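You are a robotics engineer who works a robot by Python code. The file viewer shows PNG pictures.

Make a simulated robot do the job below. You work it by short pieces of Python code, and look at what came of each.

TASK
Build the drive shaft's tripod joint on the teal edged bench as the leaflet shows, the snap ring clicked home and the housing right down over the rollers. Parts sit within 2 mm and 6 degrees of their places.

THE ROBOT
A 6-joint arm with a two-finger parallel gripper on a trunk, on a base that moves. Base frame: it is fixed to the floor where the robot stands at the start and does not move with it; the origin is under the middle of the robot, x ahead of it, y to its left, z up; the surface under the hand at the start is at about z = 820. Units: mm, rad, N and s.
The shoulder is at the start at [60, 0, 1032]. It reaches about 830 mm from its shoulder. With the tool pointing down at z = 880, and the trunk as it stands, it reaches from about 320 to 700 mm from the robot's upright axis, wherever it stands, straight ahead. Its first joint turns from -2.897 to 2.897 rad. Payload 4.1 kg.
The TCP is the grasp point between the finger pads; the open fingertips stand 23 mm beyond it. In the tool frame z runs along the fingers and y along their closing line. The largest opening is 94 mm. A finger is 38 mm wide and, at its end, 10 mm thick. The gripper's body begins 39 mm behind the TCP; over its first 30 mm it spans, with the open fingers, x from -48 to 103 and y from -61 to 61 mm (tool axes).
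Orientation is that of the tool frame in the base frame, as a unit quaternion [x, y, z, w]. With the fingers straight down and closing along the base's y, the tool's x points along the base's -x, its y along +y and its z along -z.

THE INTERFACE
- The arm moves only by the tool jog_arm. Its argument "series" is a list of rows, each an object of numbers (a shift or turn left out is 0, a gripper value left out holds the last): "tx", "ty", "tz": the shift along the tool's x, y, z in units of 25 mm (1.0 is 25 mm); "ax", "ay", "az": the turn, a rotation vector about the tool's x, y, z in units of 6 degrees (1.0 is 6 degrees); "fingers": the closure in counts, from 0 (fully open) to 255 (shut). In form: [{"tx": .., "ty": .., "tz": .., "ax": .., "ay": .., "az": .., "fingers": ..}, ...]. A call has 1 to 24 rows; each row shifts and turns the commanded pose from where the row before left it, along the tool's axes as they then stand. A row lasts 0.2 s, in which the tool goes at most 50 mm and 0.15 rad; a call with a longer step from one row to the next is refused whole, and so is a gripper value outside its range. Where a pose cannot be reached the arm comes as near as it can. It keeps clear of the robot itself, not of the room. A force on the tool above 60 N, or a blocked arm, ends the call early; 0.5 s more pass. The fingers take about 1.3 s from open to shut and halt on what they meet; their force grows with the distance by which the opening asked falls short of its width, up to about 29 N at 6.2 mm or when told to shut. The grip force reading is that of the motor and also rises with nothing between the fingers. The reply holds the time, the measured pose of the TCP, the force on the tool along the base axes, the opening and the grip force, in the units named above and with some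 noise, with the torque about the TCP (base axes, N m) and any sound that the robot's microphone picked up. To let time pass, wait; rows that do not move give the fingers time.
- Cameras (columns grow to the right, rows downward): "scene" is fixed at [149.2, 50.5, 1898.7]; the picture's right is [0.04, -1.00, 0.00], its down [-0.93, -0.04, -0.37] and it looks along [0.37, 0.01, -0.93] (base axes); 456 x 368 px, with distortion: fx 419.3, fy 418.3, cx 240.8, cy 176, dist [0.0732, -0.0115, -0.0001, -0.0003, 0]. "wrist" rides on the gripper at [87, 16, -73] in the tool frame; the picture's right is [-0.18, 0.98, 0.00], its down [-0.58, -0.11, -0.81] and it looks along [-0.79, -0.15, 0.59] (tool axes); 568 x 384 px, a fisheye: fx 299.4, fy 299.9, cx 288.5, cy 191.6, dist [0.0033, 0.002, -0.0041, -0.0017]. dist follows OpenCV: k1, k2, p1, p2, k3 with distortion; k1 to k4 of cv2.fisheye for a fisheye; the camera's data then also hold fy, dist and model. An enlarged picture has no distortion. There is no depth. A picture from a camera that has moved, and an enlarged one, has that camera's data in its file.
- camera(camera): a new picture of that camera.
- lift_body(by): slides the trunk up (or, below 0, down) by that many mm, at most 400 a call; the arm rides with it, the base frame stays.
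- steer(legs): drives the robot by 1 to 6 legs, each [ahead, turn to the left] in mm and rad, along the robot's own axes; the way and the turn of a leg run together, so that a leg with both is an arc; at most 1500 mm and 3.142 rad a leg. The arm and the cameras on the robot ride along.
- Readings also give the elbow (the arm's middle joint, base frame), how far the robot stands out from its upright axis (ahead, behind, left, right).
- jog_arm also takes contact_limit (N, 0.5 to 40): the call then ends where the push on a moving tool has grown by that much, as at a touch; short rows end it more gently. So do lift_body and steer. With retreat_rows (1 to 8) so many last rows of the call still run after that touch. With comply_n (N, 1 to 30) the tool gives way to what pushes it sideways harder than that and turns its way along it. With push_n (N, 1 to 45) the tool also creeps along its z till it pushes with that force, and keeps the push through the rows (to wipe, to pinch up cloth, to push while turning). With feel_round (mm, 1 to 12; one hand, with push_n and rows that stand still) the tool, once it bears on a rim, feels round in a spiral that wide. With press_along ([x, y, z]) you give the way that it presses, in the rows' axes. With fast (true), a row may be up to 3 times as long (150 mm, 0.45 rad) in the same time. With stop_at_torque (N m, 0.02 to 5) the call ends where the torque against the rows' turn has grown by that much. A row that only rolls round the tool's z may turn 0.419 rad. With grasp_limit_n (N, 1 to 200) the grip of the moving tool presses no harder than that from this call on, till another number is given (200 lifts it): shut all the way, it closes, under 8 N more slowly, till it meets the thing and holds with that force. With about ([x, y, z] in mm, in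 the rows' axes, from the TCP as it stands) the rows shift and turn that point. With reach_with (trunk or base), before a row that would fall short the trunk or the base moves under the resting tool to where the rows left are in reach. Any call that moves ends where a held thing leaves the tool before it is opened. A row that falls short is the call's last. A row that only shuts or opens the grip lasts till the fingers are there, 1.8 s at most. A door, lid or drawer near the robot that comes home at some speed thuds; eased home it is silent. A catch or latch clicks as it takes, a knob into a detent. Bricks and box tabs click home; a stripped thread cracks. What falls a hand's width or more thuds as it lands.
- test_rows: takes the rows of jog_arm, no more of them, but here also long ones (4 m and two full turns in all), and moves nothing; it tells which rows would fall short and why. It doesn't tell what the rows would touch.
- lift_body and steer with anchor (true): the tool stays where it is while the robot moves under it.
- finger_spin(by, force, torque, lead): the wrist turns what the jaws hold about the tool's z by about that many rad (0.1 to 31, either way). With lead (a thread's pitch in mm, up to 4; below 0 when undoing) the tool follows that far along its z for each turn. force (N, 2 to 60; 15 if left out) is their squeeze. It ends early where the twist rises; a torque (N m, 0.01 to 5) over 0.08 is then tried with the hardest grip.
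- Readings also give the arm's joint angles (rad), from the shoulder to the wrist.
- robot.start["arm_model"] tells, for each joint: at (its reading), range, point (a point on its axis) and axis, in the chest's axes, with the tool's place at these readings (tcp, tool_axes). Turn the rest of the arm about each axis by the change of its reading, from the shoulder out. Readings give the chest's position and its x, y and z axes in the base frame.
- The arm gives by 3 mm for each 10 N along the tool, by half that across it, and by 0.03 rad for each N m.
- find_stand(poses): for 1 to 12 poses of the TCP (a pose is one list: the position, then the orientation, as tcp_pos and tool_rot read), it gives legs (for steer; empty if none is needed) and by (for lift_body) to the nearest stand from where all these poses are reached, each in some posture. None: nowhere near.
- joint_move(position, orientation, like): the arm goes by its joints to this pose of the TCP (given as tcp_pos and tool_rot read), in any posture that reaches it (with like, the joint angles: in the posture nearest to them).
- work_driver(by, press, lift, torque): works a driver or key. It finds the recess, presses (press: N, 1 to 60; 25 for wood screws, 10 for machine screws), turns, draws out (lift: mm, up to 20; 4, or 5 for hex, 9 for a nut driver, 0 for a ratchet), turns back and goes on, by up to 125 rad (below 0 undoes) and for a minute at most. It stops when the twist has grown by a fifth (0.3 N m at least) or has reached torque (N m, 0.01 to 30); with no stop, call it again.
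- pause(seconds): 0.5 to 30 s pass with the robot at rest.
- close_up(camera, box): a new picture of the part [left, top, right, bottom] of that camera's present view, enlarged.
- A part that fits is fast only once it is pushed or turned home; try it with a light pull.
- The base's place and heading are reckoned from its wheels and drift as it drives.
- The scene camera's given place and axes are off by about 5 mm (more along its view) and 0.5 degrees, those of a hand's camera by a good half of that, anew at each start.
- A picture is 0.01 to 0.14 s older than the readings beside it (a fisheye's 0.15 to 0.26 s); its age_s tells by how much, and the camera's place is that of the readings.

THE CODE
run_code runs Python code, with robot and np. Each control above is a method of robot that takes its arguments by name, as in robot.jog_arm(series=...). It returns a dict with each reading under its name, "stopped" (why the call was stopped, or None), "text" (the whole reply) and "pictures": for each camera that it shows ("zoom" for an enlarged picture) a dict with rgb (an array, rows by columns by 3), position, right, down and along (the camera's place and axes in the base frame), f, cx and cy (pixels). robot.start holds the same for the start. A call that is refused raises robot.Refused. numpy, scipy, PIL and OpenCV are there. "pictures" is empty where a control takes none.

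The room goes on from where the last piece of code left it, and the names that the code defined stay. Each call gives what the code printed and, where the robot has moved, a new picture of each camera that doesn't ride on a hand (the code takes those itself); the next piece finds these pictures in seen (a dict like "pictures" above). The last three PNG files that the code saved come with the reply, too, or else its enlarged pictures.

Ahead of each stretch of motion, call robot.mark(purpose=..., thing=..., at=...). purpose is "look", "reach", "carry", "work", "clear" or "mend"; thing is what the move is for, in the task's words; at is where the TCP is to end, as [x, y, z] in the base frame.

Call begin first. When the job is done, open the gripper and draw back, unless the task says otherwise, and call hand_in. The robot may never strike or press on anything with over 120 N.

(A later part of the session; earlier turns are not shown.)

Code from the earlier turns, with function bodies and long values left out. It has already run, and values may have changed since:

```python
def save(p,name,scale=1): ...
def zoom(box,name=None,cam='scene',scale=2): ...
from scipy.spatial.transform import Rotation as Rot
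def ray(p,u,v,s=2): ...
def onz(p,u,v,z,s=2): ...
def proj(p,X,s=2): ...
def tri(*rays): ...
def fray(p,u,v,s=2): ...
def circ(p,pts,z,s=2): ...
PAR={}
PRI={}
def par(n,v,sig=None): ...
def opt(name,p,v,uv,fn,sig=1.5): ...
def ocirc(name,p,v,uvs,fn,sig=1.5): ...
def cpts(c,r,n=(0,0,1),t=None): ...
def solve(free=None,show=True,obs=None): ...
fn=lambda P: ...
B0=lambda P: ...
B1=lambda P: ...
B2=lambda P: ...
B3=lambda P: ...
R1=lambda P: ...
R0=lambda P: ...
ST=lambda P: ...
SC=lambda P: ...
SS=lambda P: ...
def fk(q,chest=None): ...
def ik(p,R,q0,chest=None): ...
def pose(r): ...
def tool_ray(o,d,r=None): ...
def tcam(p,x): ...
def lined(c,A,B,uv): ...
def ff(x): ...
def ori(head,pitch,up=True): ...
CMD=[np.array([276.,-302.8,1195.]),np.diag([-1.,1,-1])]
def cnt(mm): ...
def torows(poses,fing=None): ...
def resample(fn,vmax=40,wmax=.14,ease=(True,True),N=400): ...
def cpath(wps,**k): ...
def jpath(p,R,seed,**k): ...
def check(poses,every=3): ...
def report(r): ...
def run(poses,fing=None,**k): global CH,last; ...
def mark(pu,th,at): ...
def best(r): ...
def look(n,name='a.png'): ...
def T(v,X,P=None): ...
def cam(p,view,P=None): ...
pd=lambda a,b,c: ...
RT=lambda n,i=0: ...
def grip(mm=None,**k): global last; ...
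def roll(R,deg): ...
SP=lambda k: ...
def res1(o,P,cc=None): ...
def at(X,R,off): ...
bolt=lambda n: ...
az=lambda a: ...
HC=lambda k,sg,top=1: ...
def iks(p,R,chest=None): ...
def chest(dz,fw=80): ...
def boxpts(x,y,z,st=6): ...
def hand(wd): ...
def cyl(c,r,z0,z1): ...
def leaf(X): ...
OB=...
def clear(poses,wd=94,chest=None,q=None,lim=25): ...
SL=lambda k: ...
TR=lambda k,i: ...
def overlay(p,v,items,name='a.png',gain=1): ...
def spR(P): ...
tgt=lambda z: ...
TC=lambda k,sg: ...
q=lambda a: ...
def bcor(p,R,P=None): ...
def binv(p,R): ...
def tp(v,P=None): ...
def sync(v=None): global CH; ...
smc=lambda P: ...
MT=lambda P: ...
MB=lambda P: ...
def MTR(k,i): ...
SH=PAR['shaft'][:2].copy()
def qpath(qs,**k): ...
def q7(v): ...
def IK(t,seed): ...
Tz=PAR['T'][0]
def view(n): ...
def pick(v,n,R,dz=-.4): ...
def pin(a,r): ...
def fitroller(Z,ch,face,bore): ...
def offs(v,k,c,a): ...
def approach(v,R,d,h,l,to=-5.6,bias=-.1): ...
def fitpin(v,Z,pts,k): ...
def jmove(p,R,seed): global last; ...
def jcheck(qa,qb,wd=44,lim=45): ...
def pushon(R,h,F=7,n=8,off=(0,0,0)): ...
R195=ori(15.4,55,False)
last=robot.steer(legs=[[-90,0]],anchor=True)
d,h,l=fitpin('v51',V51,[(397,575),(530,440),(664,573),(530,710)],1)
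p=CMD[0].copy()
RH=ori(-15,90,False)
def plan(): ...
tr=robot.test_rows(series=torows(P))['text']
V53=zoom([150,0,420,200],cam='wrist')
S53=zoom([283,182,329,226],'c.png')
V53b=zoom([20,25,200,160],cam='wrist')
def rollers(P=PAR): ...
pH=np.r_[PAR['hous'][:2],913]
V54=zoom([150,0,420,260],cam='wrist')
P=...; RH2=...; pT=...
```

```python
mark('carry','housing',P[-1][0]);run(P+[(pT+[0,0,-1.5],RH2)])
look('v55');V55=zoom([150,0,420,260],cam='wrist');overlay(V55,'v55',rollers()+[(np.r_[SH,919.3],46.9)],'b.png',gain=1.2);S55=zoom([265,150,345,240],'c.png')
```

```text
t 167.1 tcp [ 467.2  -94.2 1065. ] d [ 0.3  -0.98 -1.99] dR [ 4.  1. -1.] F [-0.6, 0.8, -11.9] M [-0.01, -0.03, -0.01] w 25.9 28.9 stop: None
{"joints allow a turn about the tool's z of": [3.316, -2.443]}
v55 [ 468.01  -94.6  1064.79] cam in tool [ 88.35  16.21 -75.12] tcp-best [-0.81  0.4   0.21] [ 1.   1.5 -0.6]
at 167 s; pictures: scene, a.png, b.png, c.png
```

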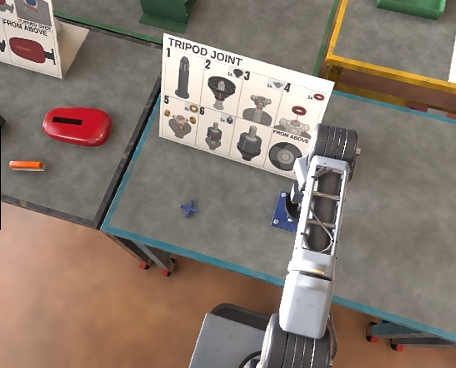

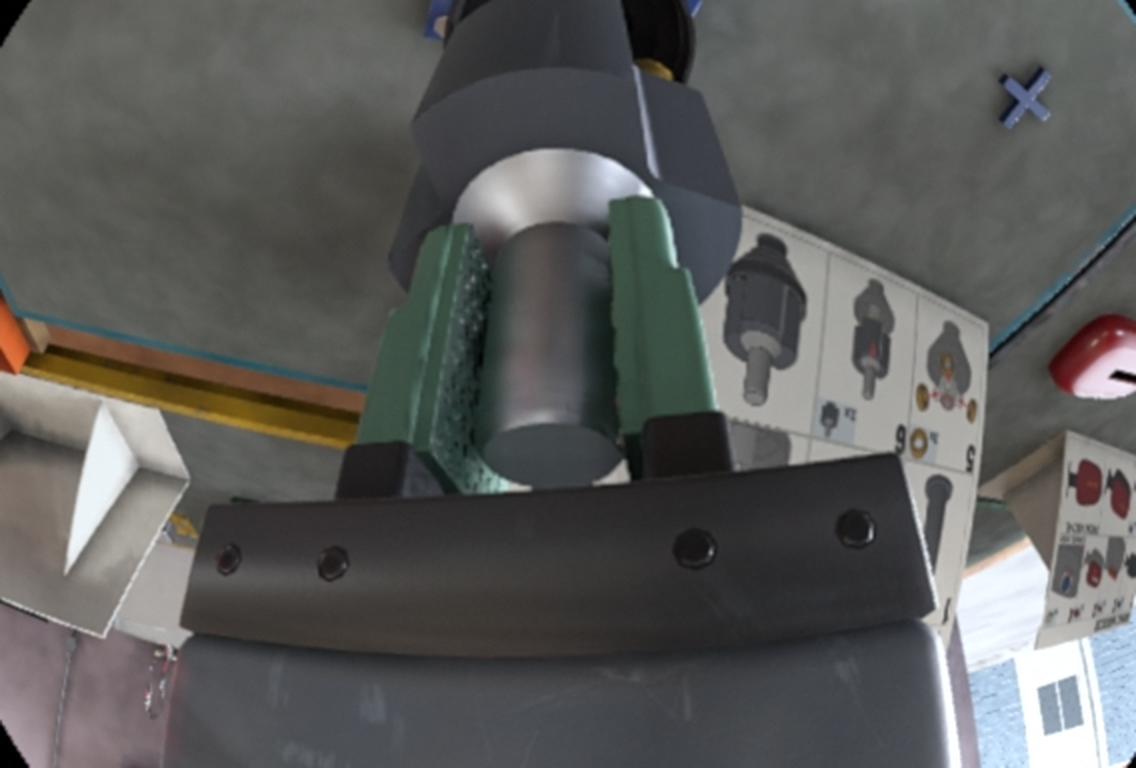

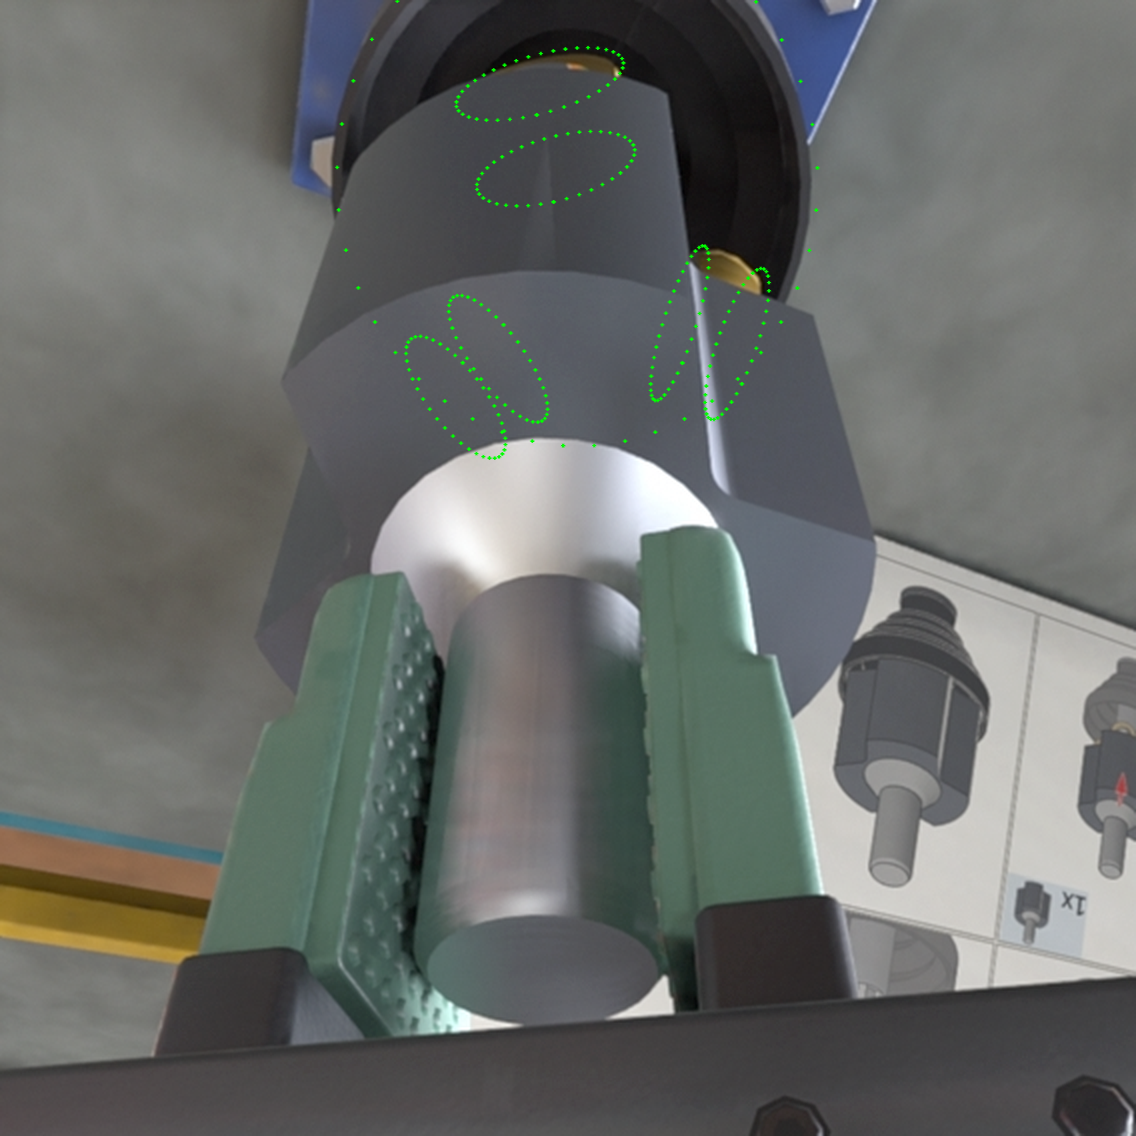

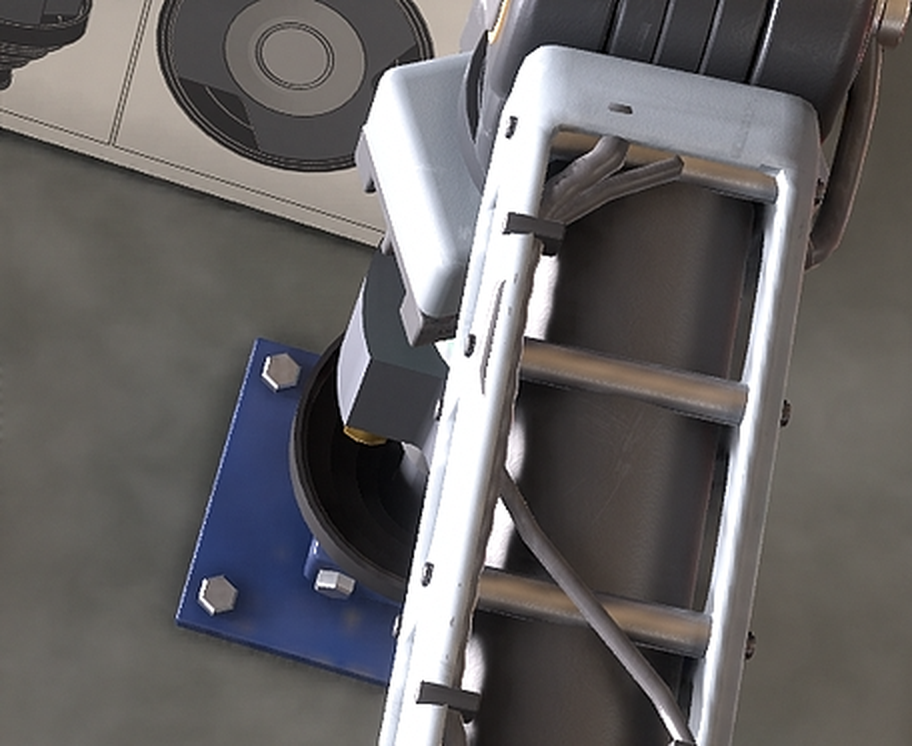

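```python
V55b=zoom([170,0,390,50],cam='wrist');overlay(V55b,'v55',[bolt(n)(PAR) for n in ('b_nr','b_nl','b_fl','b_fr')]+[(PAR['bo'],46.9)],'b.png',gain=1.5)
V55c=zoom([470,20,550,110],cam='wrist');overlay(V55c,'v55',[np.r_[PAR['cross'],PAR['T']+PAR['ch']]],'a.png')
par('hh',[-1.5,0,93.5,0,0,0],[2,.4,2,.01,.01,.03])
hR=lambda P:Rot.from_rotvec(P['hh'][3:]).as_matrix()
HH=lambda k,sg,top=1:(lambda P:P['hh'][:3]+hR(P)@(P['houd'][2]*az(-(120*(k-1)+sg*P['houd'][1]))+[0,0,-top*P['houd'][3]]))
o=[('h','pt',V55,'tool',np.array(a,float),HH(*k),1.5) for k,a in [((1,1),(280,382)),((1,-1),(695,301)),((0,1),(876,543)),((2,-1),(254,636)),((1,-1,0),(668,95)),((0,1,0),(813,315))]]
o+=[('h','c',V55,'tool',np.array([(427,968),(545,914),(661,968),(545,1024)],float),lambda P:(P['hh'][:3]-hR(P)[:,2]*(P['hous'][2]-P['T'][0]),P['hs'][0],hR(P)[:,2]),2.5),
    ('h','c',V55,'tool',np.array([(371,565),(550,437),(715,524),(440,470)],float),lambda P:(P['hh'][:3]-hR(P)[:,2]*P['houd'][3],P['hs'][1],hR(P)[:,2]),1.5)]
solve(free=['hh'],obs=o,show=False);print(PAR['hh'][:3],np.degrees(PAR['hh'][3:]),np.concatenate([res1(x,PAR) for x in o]).round(1))
```

```text
[ 0.9  -0.   92.48] [ 0.01  0.17 -0.38] [ 0.4  0.   0.2  0.6 -0.2 -0.3 -0.   1.  -0.5  0.   0.5  0.6  1.7  0.4  2.7  0.4 -0.3  0.1 -1.4 -2.6]
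at 167 s; pictures: b.png, a.png
```

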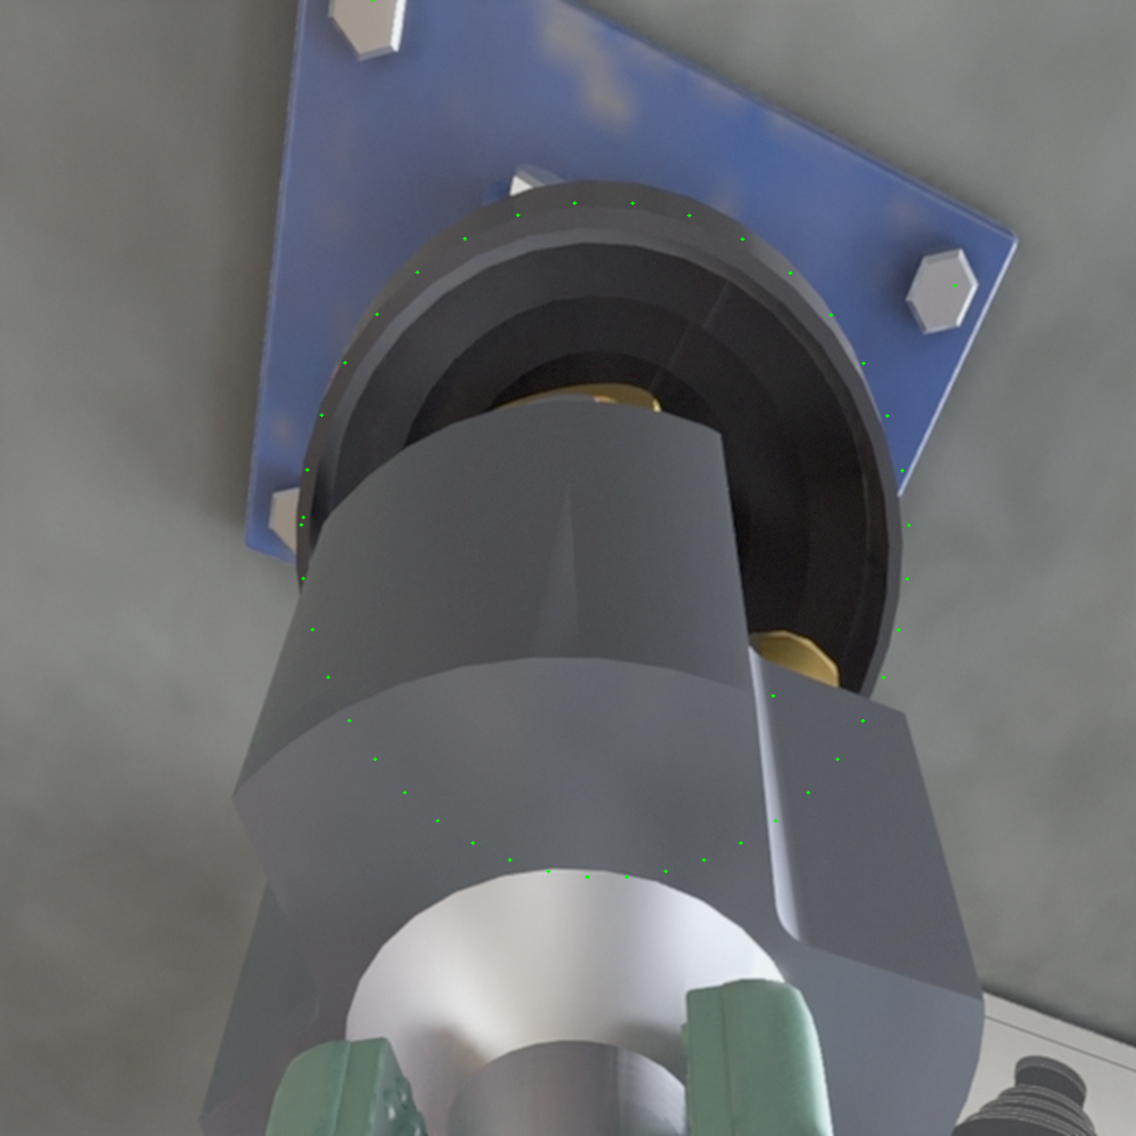

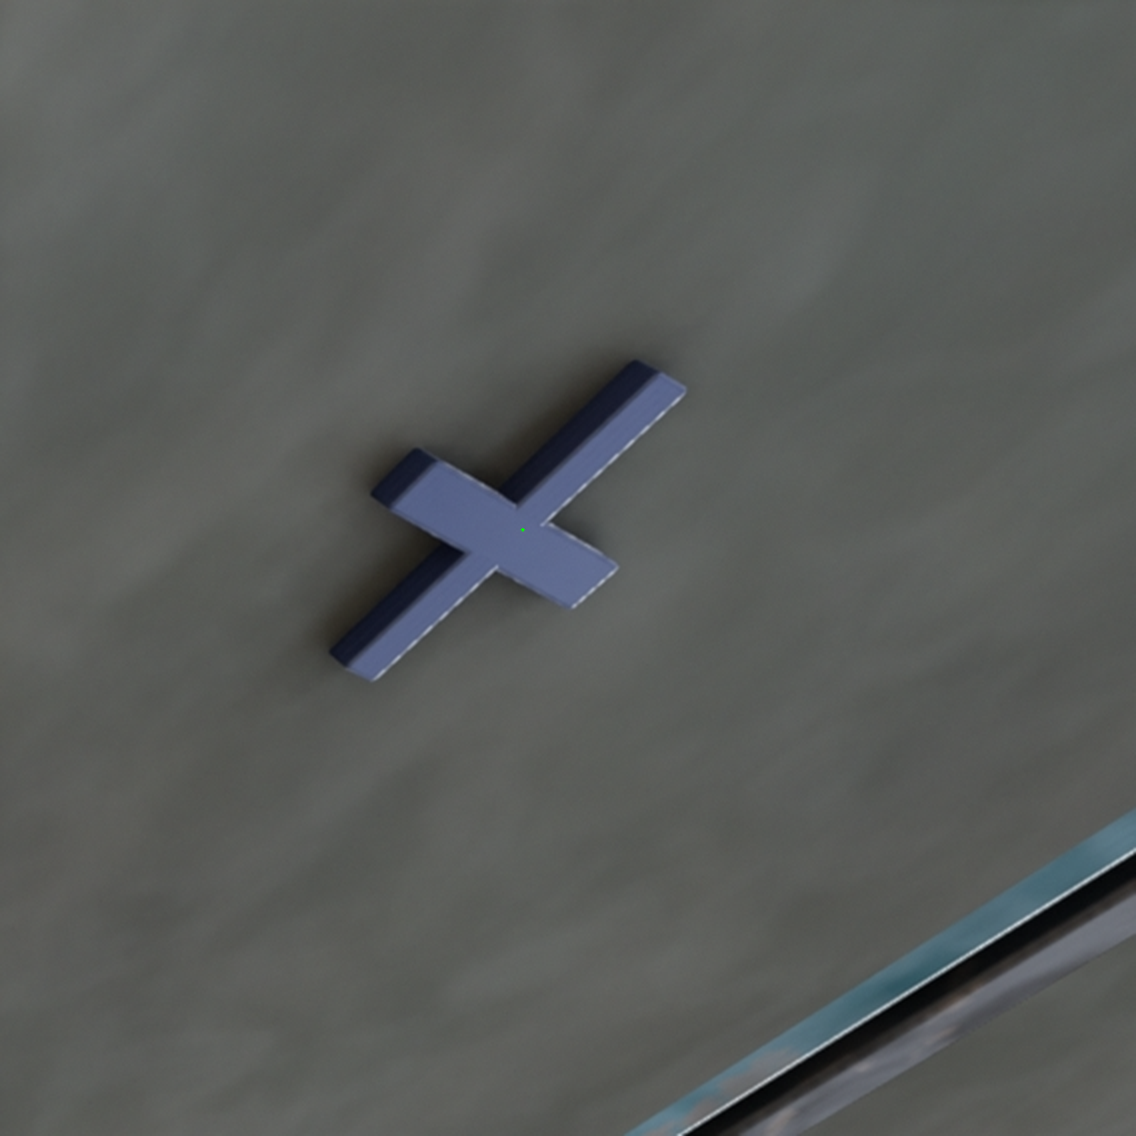

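```python
PRI['v55']=(np.zeros(6),np.array([1.5,1.5,1,.003,.003,.004]))
o=[('a','pt',V55b,'v55',np.array((943,293.)),bolt('b_nl'),2),('a','pt',V55b,'v55',np.array((364,11.)),bolt('b_nr'),3),('a','pt',V55c,'v55',np.array((508,537.)),lambda P:np.r_[P['cross'],P['T']+P['ch']],6),
   ('b','c',V55b,'v55',np.array([(296,550),(902,540),(600,207),(872,690)],float),lambda P:(P['bo'],46.9),3),
   ('r','c',V55b,'v55',np.array([(610,383),(661,405),(520,400)],float),lambda P:rollers(P)[3],2)]
solve(free=['v55'],obs=o,show=False);print(PAR['v55']*[1,1,1,1e3,1e3,1e3],np.concatenate([res1(x,PAR) for x in o]).round(1))
hb=PAR['hh'][:3];Rw=tp('v55')[1]@hR(PAR);print(T('v55',hb)-np.r_[smc(PAR)[:2],0],Rw[:,2],np.degrees(np.arctan2(Rw[1,0],Rw[0,0]))%360)
overlay(V55b,'v55',rollers()+[(PAR['bo'],46.9)],'b.png',gain=1.5)
```

```text
[-0.53  0.2  -0.03  4.1   2.85  0.73] [ 1.5 -0.2  0.7 -0.5 -0.5 -0.4  0.  -0.2 -1.2  0.5  0.2 -1.4 -0.1]
[ -0.    -2.47 972.28] [-0.    0.01 -1.  ] 195.4053469824298
at 167 s; pictures: b.png
```

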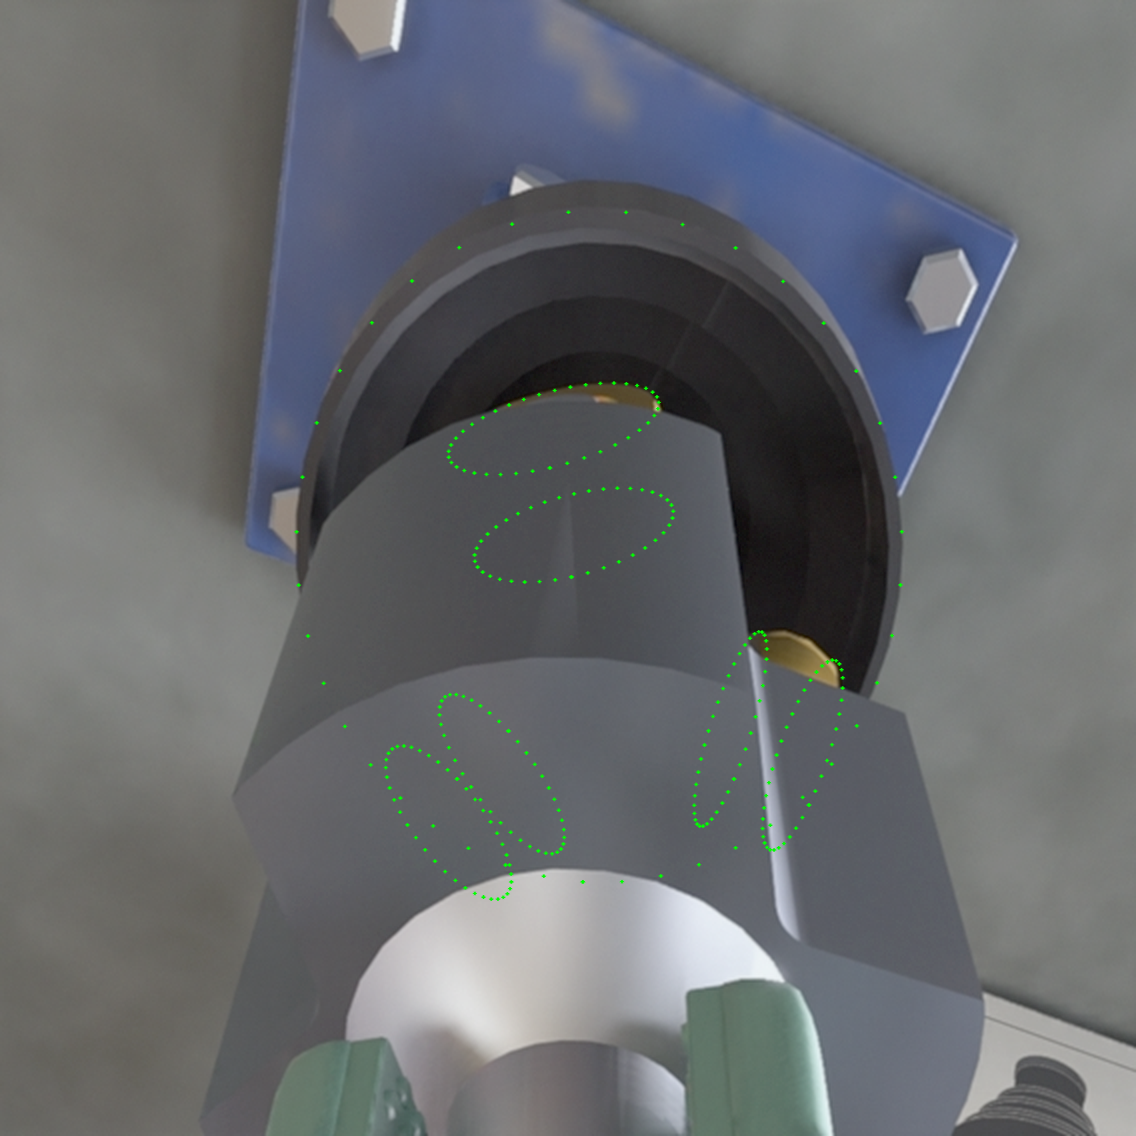

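```python
sync('v55');RH3=ori(15.4,90,False)@hR(PAR).T;cx=smc(PAR)[:2]
hz=lambda z:at(np.r_[cx,z],RH3,hb)
mark('carry','housing',hz(911)[0])
P=cpath([hz(966)],vmax=4,ease=(True,False))+[hz(z) for z in (962,958.5,955,951.5,948,944.5,941,937,932.5,928,924,921,918.5,916,913.5,911,908.5,906)]
run(P,contact_limit=9)
look('v56',None);V56=zoom([170,0,390,50],cam='wrist');overlay(V56,'v56',[bolt(n)(PAR) for n in ('b_nr','b_nl')]+[(PAR['bo'],46.9)],'b.png',gain=1.5);S56=zoom([265,150,345,240],'c.png')
print(T('v56',hb)-np.r_[cx,0])
```

```text
t 171.9 tcp [ 469.7  -91.1 1003.6] d [2.09 1.92 5.12] dR [-6. -6.  1.] F [1.4, 0.0, -9.1] M [0.01, -0.03, 0.0] w 25.9 29.0 stop: stopped in row 20: the force on the tool changed by as much as was asked; the commanded pose now lies on the row's line, as far along as the tool got
{"joints allow a turn about the tool's z of": [3.316, -2.443], 'stopped in row 20': "the force on the tool changed by as much as was asked; the commanded pose now lies on the row's line, as far along as the tool got"}
v56 [ 468.79  -91.52 1002.89] cam in tool [ 89.47  14.95 -73.23] tcp-best [0.91 0.42 0.71] [-0.2 -0.4 -0.2]
[  2.26  -0.68 910.41]
at 172 s; pictures: scene, b.png, c.png
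```

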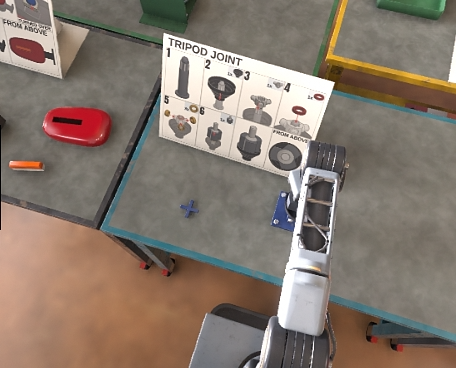

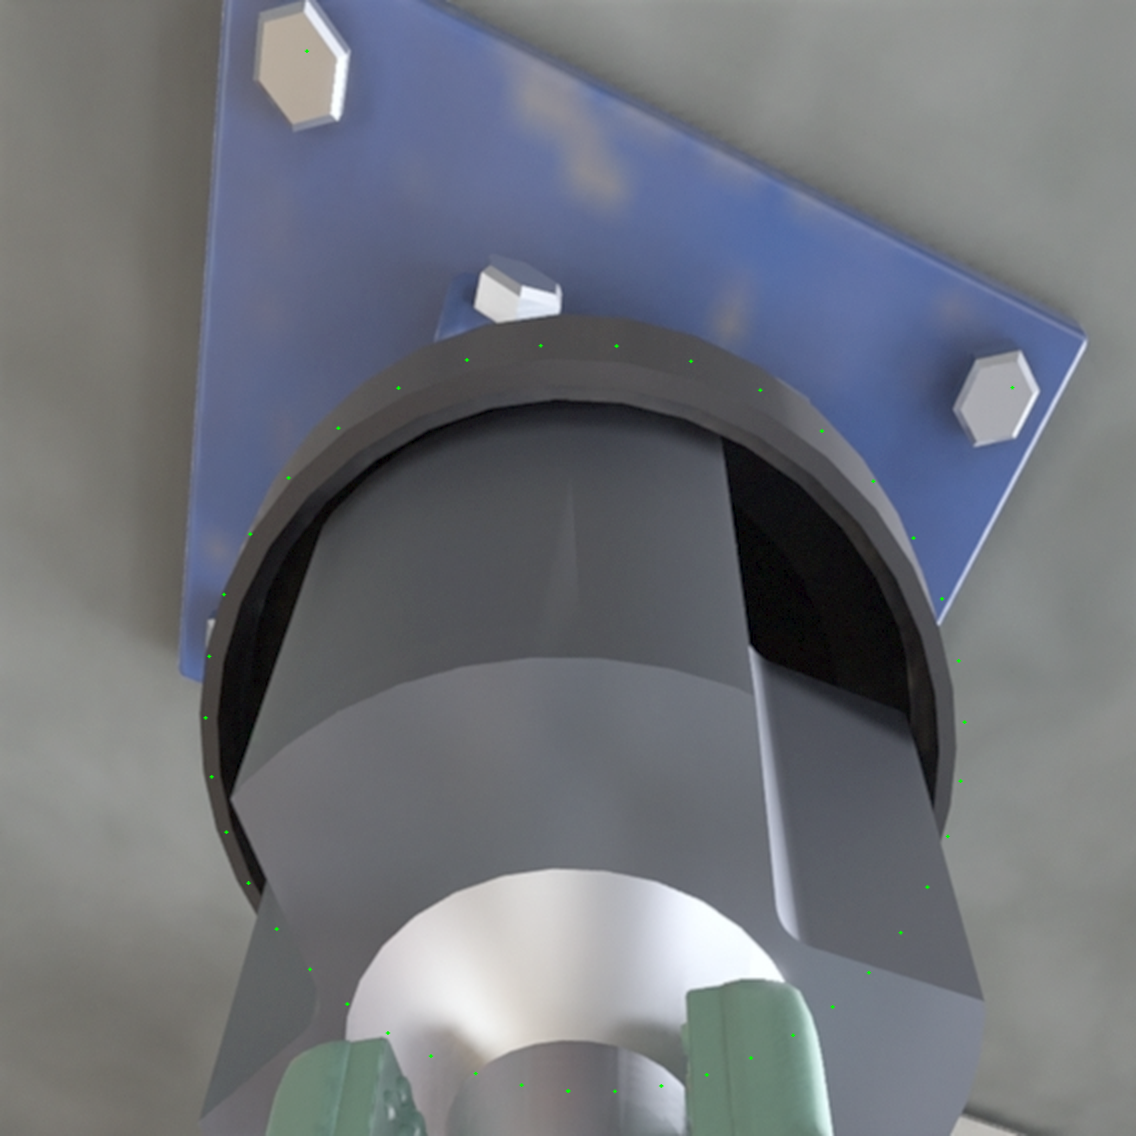

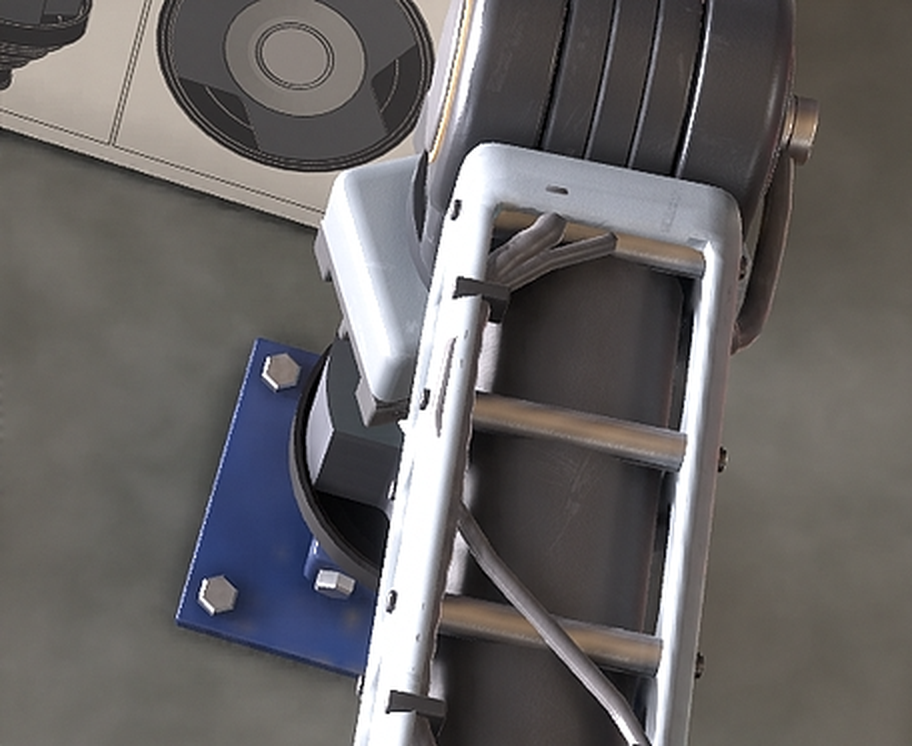

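```python
w=look('v57','a.png')
z=zoom([255,140,365,250],'b.png')
z2=robot.close_up(camera='wrist',box=[140,20,440,230])['pictures']['zoom'];save(z2,'c.png',2)
```

```text
v57 [ 468.79  -91.52 1002.89] cam in tool [ 89.47  14.95 -73.23] tcp-best [0.91 0.42 0.71] [-0.2 -0.4 -0.2]
at 172 s; pictures: a.png, b.png, c.png
```

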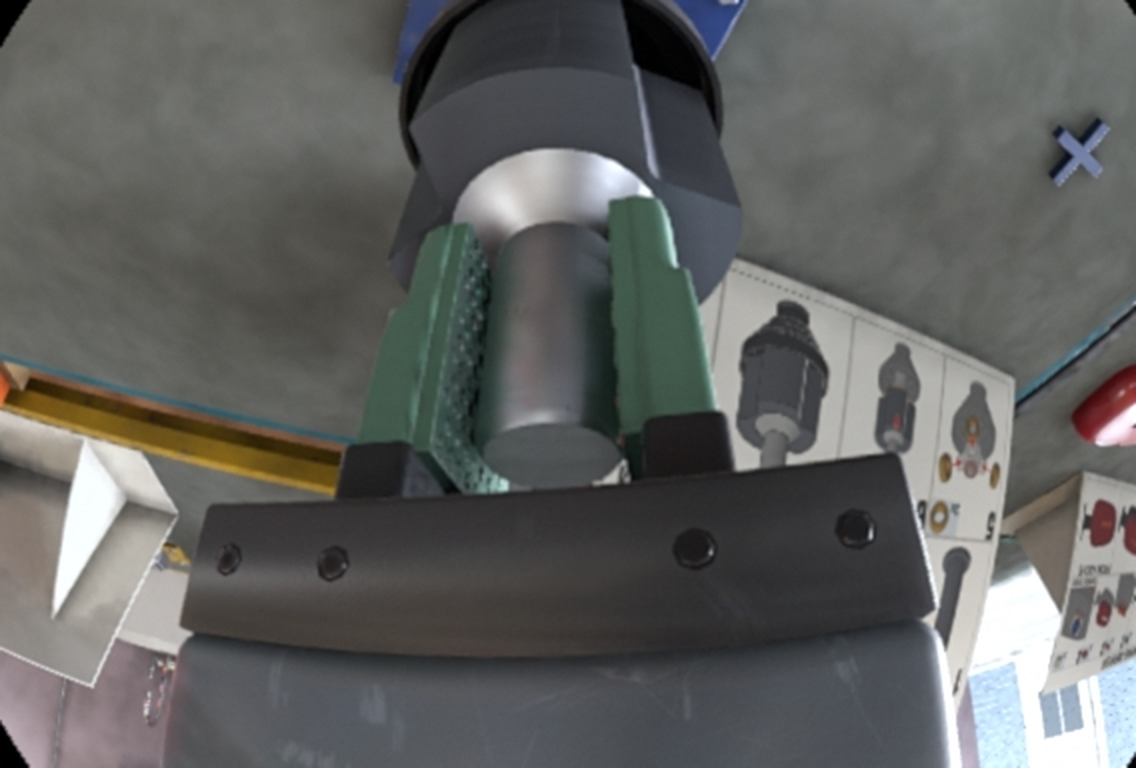

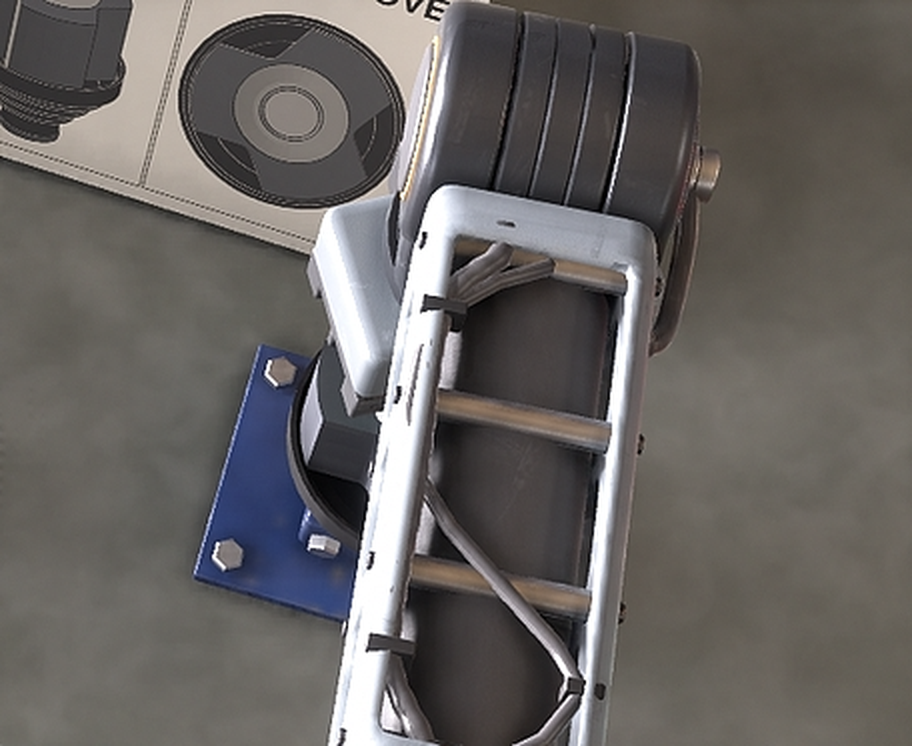

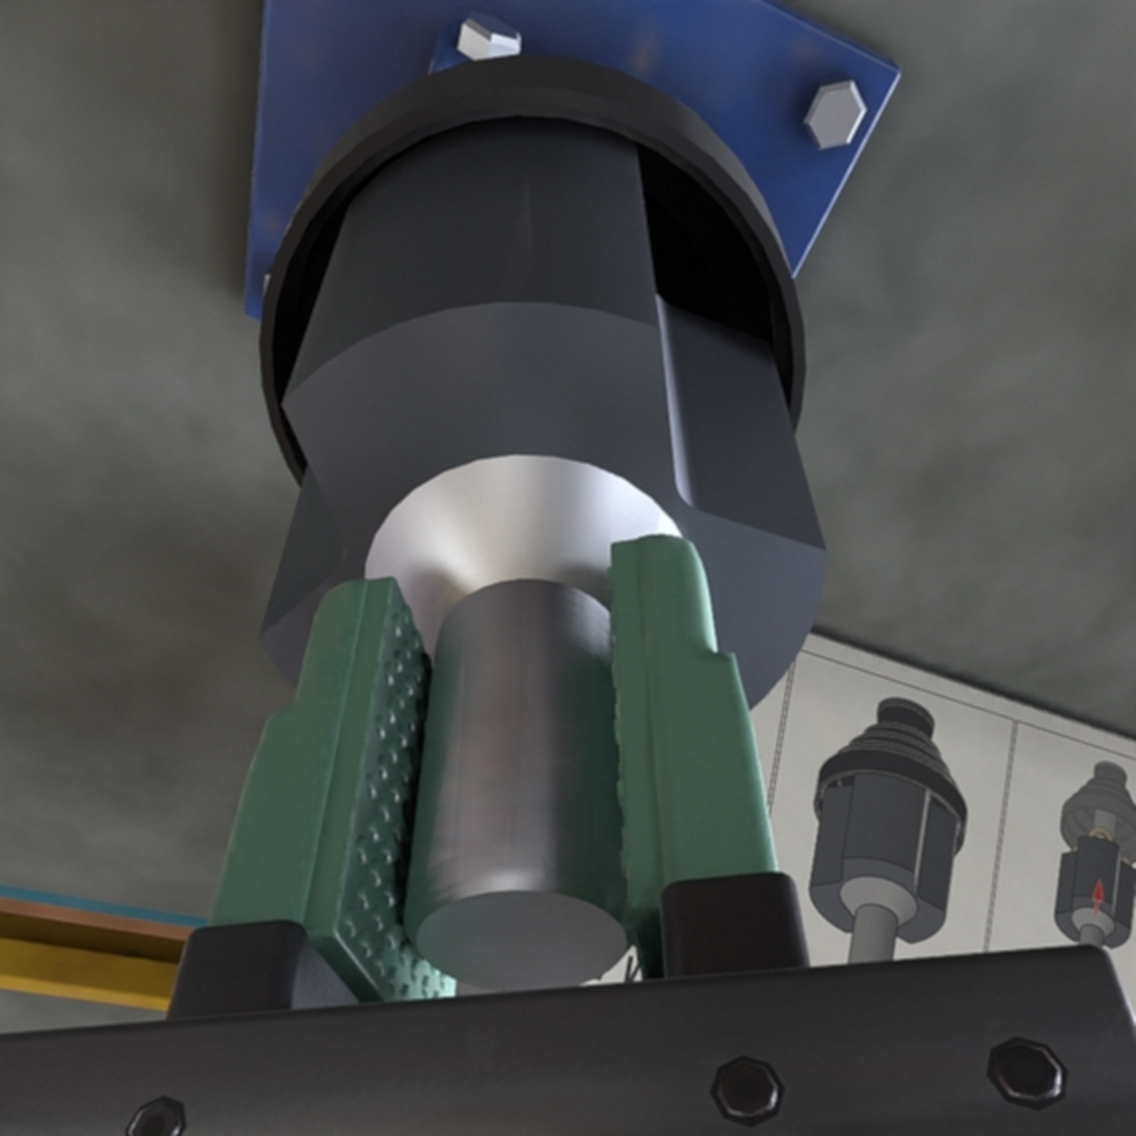

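```python
mark('work','housing',[469,-91.5,1002])
run([tuple(CMD)]*5,push_n=14)
print(last['text']); print(best(last)[0])
w=look('v58','a.png')
```

```text
t 173.0 tcp [ 469.2  -91.2 1003.7] d [-0.5 -0.1  0.1] dR [ 1. -8. -2.] F [2.6, -0.3, 2.0] M [0.02, 0.0, -0.01] w 25.9 29.1 stop: None
{'mean force': [2.11, -0.06, 1.72], "joints allow a turn about the tool's z of": [3.316, -2.443]}
time: 173.0
tcp_pos: [469.2, -91.2, 1003.7]
tool_rot: [-0.13, 0.991, -0.003, 0.008]
ft_force: [2.6, -0.3, 2.0]
mean force: [2.11, -0.06, 1.72]
moment: [0.02, 0.0, -0.01]
width: 25.9
gripper_force: 29.1
joint angles: [-0.075, 0.141, 0.0, 1.597, -0.002, 1.386, -0.445]
elbow: [133.6, -28.5, 1202.3]
joints allow a turn about the tool's z of: [3.316, -2.443]
trunk travel left (down, up): [-327.0, 263.0]
robot x, y, heading: [-6.8, 2.1, -0.255]
stands out: [529.0, 263.0, 270.0, 268.0]
chest position: [-3.8, 0.5, 896.2]
chest axes: [[0.9671, -0.2545, -0.0001], [0.2545, 0.9671, -0.0001], [0.0001, 0.0001, 1.0]]
[ 468.52  -91.35 1003.15]
v58 [ 468.52  -91.35 1003.15] cam in tool [ 87.71  15.38 -74.01] tcp-best [0.68 0.15 0.55] [ 1.1  0.1 -1.6]
at 173 s; pictures: scene, a.png
```

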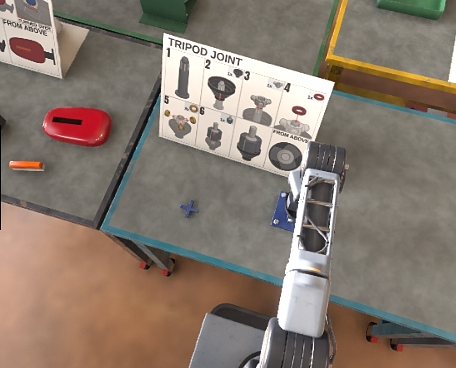

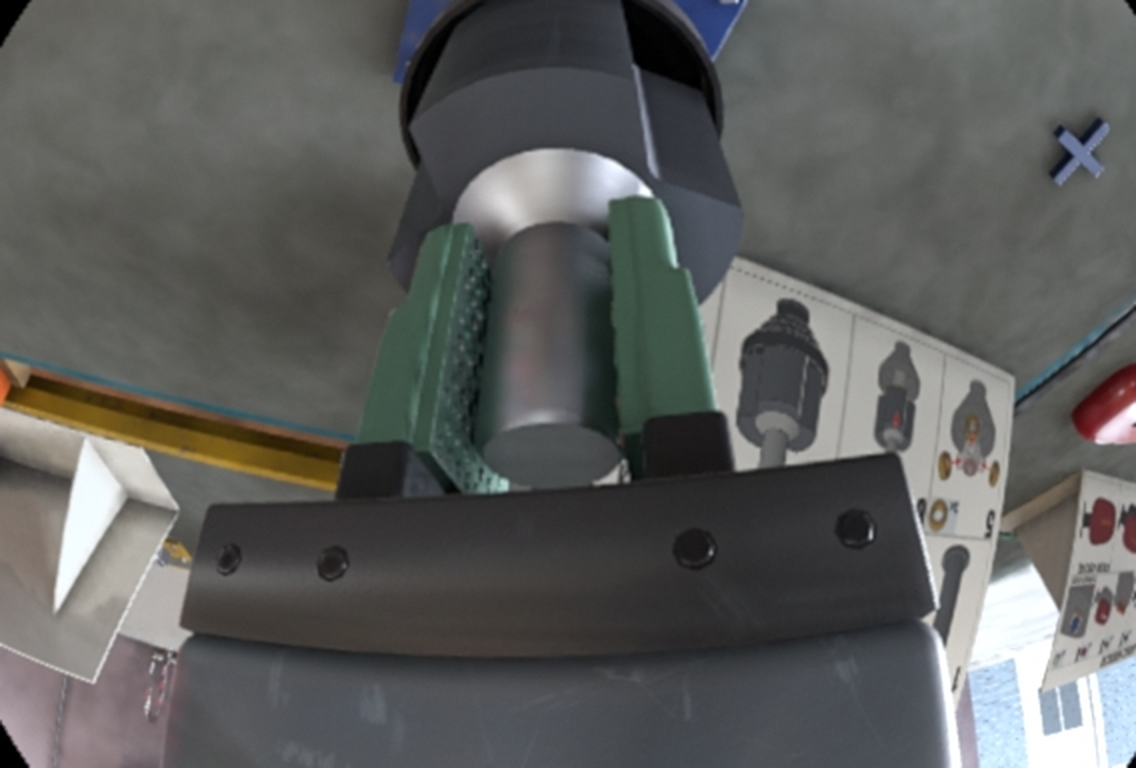

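```python
print({k:(np.round(v,1) if not isinstance(v,(str,dict)) else v) for k,v in PAR.items()})
z=zoom([232,118,272,168],'b.png')
z=zoom([198,112,238,160],'c.png')
```

```text
{'scene': array([ 0.7,  3.8, -1.1, -0. , -0. ,  0. ]), 'wrist': array([ 87.1,  20.2, -70.1,  -0. ,   0. ,  -0. ]), 'v0': array([ 0.1,  0.2, -0.2,  0. ,  0. ,  0. ]), 'T': array([819.5]), 'boot': array([ 695. , -266.4]), 'bootd': array([46.8, 13.6, 17.4, 59.8, 48.1]), 'ring': array([ 804.9, -268. ]), 'ringd': array([14.6,  5.2]), 'shaft': array([466.9, -93.2, 962.6]), 'shaftd': array([  6.5,  17.9,  40.4,  11.7, 113.4]), 'bz': array([13.4]), 'b_nr': array([ 415.2, -135.2]), 'b_nl': array([442.6, -30.5]), 'b_fr': array([ 490.1, -155.3]), 'b_fl': array([518.1, -50.7]), 'hous': array([485.2,  71.4, 933.3]), 'cross': array([472.4, 200.6]), 'ch': array([6.6]), 'lbl': array([686.4, 306.8]), 'v1': array([ 0.2, -1.1, -0.5, -0. , -0. , -0. ]), 'pad': array([ 18.4,  47.8,  23. , -28.6]), 'rC': array([ 832.4, -127.1]), 'rA': array([575.5, 309.3]), 'rB': array([412. , 263.6]), 'rold': array([13.5, 11.7,  9.7,  8.2]), 'v2': array([-0.3,  0.7,  0.5,  0. , -0. ,  0. ]), 'v3': array([-0.6,  0.8,  0.2,  0. , -0. ,  0. ]), 'spl': array([ 15.5,  10.3, 135.6]), 'neck': array([-10.5,   0.5,  14.7]), 'ltr': array([ 705. , -141.3, 1086.9]), 'v4': array([ 0. , -0.1,  0.1, -0. ,  0. , -0. ]), 'v5': array([ 0.8, -0.5,  0. ,  0. , -0. , -0. ]), 'houd': array([45.3, 32.5, 42.2, 57.6]), 'spi': array([491.3, 333.3,  17.5]), 'spih': array([22.2]), 'v6': array([ 0., -0., -0., -0., -0., -0.]), 'v7': array([ 0.1,  0.3, -0. ,  0. , -0. , -0. ]), 'slot': array([14.9, 11.9]), 'trun': array([20.1, 10.5, 31.7,  8.5, 11.1]), 'v8': array([ 0.1,  0.4,  1.9,  0. , -0. ,  0. ]), 'sph': array([-0.1, -6.4,  3.6,  0. ,  0. , -0. ]), 'bo': array([466.7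, -93.5, 919.2]), 'v9': array([ 0.2, -0.4,  0.3, -0. ,  0. ,  0. ]), 'v10': array([-0.2, -0.3, -0.3,  0. ,  0. , -0. ]), 'sw': array([ 2.4,  2.1, 11.5]), 'v11': array([ 0.,  0., -0., -0.,  0., -0.]), 'v12': array([-0.2, -0.1,  0.3, -0. , -0. ,  0. ]), 'v13': array([-0.4,  0.1, -1.5, -0. ,  0. , -0. ]), 'base': array([ 0.6, -1.6, -0. ]), 'v14': array([ 0.3,  1. , -0.5,  0. , -0. , -0. ]), 'v15': array([ 0.5, -0.1,  0.3,  0. ,  0. , -0. ]), 'v16': array([ 0., -0., -0.,  0.,  0.,  0.]), 'v17': array([-0. , -0.5, -0. , -0. ,  0. ,  0. ]), 'sm': array([ 0.1,  0. , -0.2, 75.4]), 'tend': array([33.5,  6.5]), 'v18': array([ 0.,  0., -0., -0.,  0., -0.]), 'v19': array([ 0.,  0., -0., -0., -0., -0.]), 'v20': array([-0.,  0.,  0., -0.,  0.,  0.]), 'v21': array([-0.,  0., -0.,  0., -0.,  0.]), 'v22': array([ 0., -0., -0., -0.,  0., -0.]), 'v23': array([ 0.,  0.,  0.,  0., -0., -0.]), 'v24': array([-0.,  0., -0., -0., -0., -0.]), 'v25': array([ 0.,  0., -0., -0.,  0.,  0.]), 'v26': array([ 0., -0., -0., -0.,  0., -0.]), 'v27': array([ 0., -0., -0., -0.,  0., -0.]), 'v28': array([ 0., -0.,  0., -0.,  0., -0.]), 'v29': array([-0.,  0., -0., -0.,  0., -0.]), 'v30': array([-0., -0.,  0.,  0.,  0., -0.]), 'v31': array([-0., -0., -0., -0.,  0., -0.]), 'v32': array([-0.,  0.,  0., -0., -0.,  0.]), 'v33': array([-1.6, -1.2, -0.3, -0. ,  0. , -0. ]), 'v34': array([0., 0., 0., 0., 0., 0.]), 'v35': array([0., 0., 0., 0., 0., 0.]), 'v36': array([-1.2,  0.1,  1. , -0. ,  0. , -0. ]), 'rh': array([-15. ,   0.2,  19.2,  -0. ,  -0. ]), 'v37': array([ 0.2, -0.4,  0.2, -0. ,  0. ,  0. ]), 'v38': array([0., 0., 0., 0., 0., 0.]), 'v39': array([0., 0., 0., 0., 0., 0.]), 'v40': array([0., 0., 0., 0., 0., 0.]), 'v41': array([ 0. , -0.1, -0.7, -0. ,  0. , -0. ]), 'v42': array([0., 0., 0., 0., 0., 0.]), 'v43':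 array([ 0.2,  0. ,  3.2,  0. ,  0. , -0. ]), 'v44': array([ 0.6,  0.2,  0.1,  0. ,  0. , -0. ]), 'v45': array([0., 0., 0., 0., 0., 0.]), 'v46': array([0., 0., 0., 0., 0., 0.]), 'v47': array([0., 0., 0., 0., 0., 0.]), 'v48': array([-0.3,  1.5, -1.2,  0. ,  0. ,  0. ]), 'v49': array([0., 0., 0., 0., 0., 0.]), 'v50': array([ 0.1,  0.6, -0.2,  0. ,  0. ,  0. ]), 'v51': array([-1.8,  0.3,  0.6,  0. ,  0. ,  0. ]), 'v52': array([0., 0., 0., 0., 0., 0.]), 'v53': array([-1.3,  1.6,  1.3, -0. ,  0. , -0. ]), 'hs': array([11.2, 24.2]), 'v54': array([0., 0., 0., 0., 0., 0.]), 'v55': array([-0.5,  0.2, -0. ,  0. ,  0. ,  0. ]), 'hh': array([ 0.9, -0. , 92.5,  0. ,  0. , -0. ]), 'v56': array([0., 0., 0., 0., 0., 0.]), 'v57': array([0., 0., 0., 0., 0., 0.]), 'v58': array([0., 0., 0., 0., 0., 0.])}
at 173 s; pictures: b.png, c.png
```

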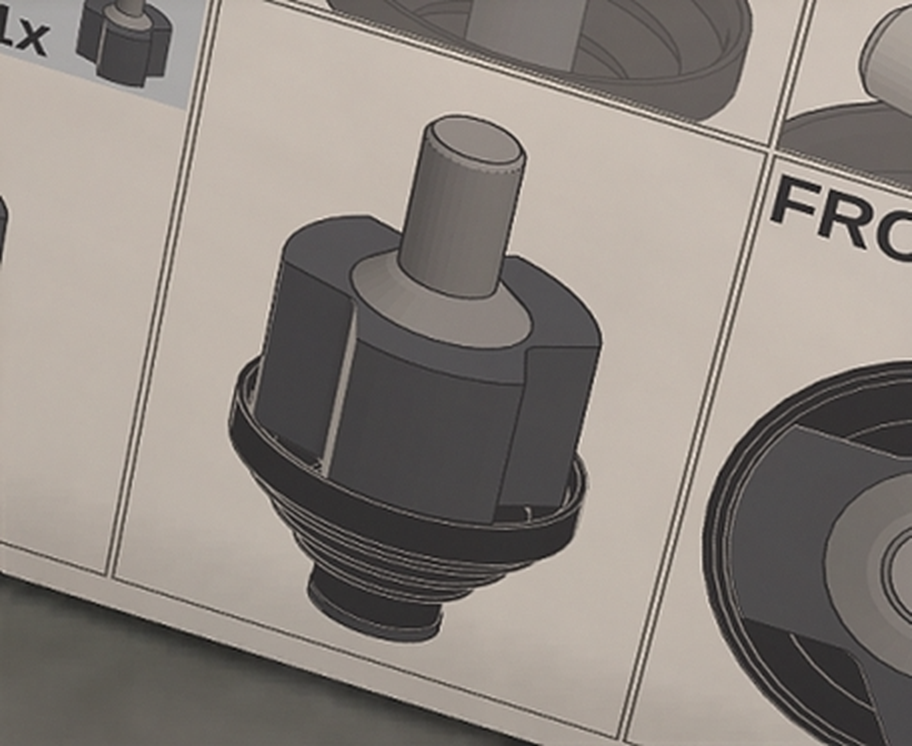

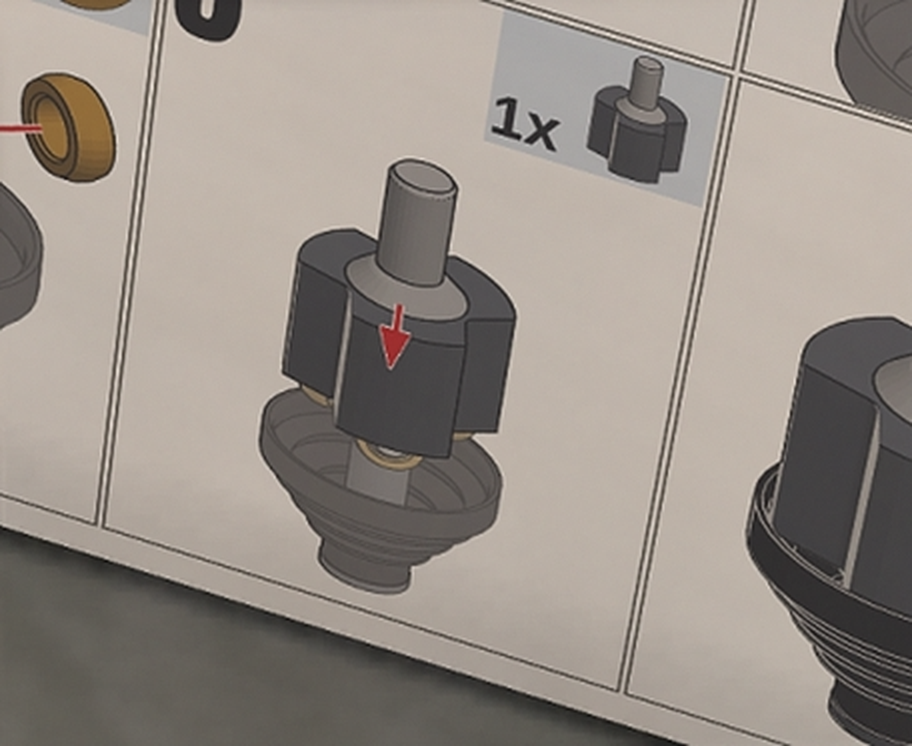

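```python
p0,R0=CMD[0].copy(),CMD[1].copy()
END=np.array([415,-235,1100.])
P=cpath([(p0+[0,0,30],R0),(p0+[0,0,62],R0),(END,R0)],vmax=40)
check(P,2)
print(robot.test_rows(series=torows(P))['text'])
for a,_ in P: print(a.round(1))
```

```text
0  [ 469.  -91. 1023.] cam [ 367.  -99. 1091.] wr [ 466.  -90. 1200.] q [-0.08  0.14  1.54 -0.    1.44 -0.44] 0.06
2  [ 461. -114. 1086.] cam [ 358. -122. 1155.] wr [ 458. -113. 1263.] q [-0.02  0.15  1.34  0.    1.64 -0.5 ] 0.08
4  [ 434. -185. 1098.] cam [ 332. -193. 1167.] wr [ 431. -184. 1275.] q [ 0.16  0.15  1.31  0.    1.67 -0.68] 0.09
6  [ 415. -235. 1100.] cam [ 313. -243. 1168.] wr [ 412. -234. 1277.] q [ 0.29  0.17  1.27  0.01  1.68 -0.81] 0.04
every row is in reach
[ 469.2  -91.2 1022.9]
[ 469.2  -91.2 1061.3]
[ 460.6 -114.  1086.3]
[ 447.4 -149.  1094.6]
[ 433.9 -184.8 1098.4]
[ 420.4 -220.6 1099.9]
[ 415. -235. 1100.]
at 173 s; pictures: scene
```

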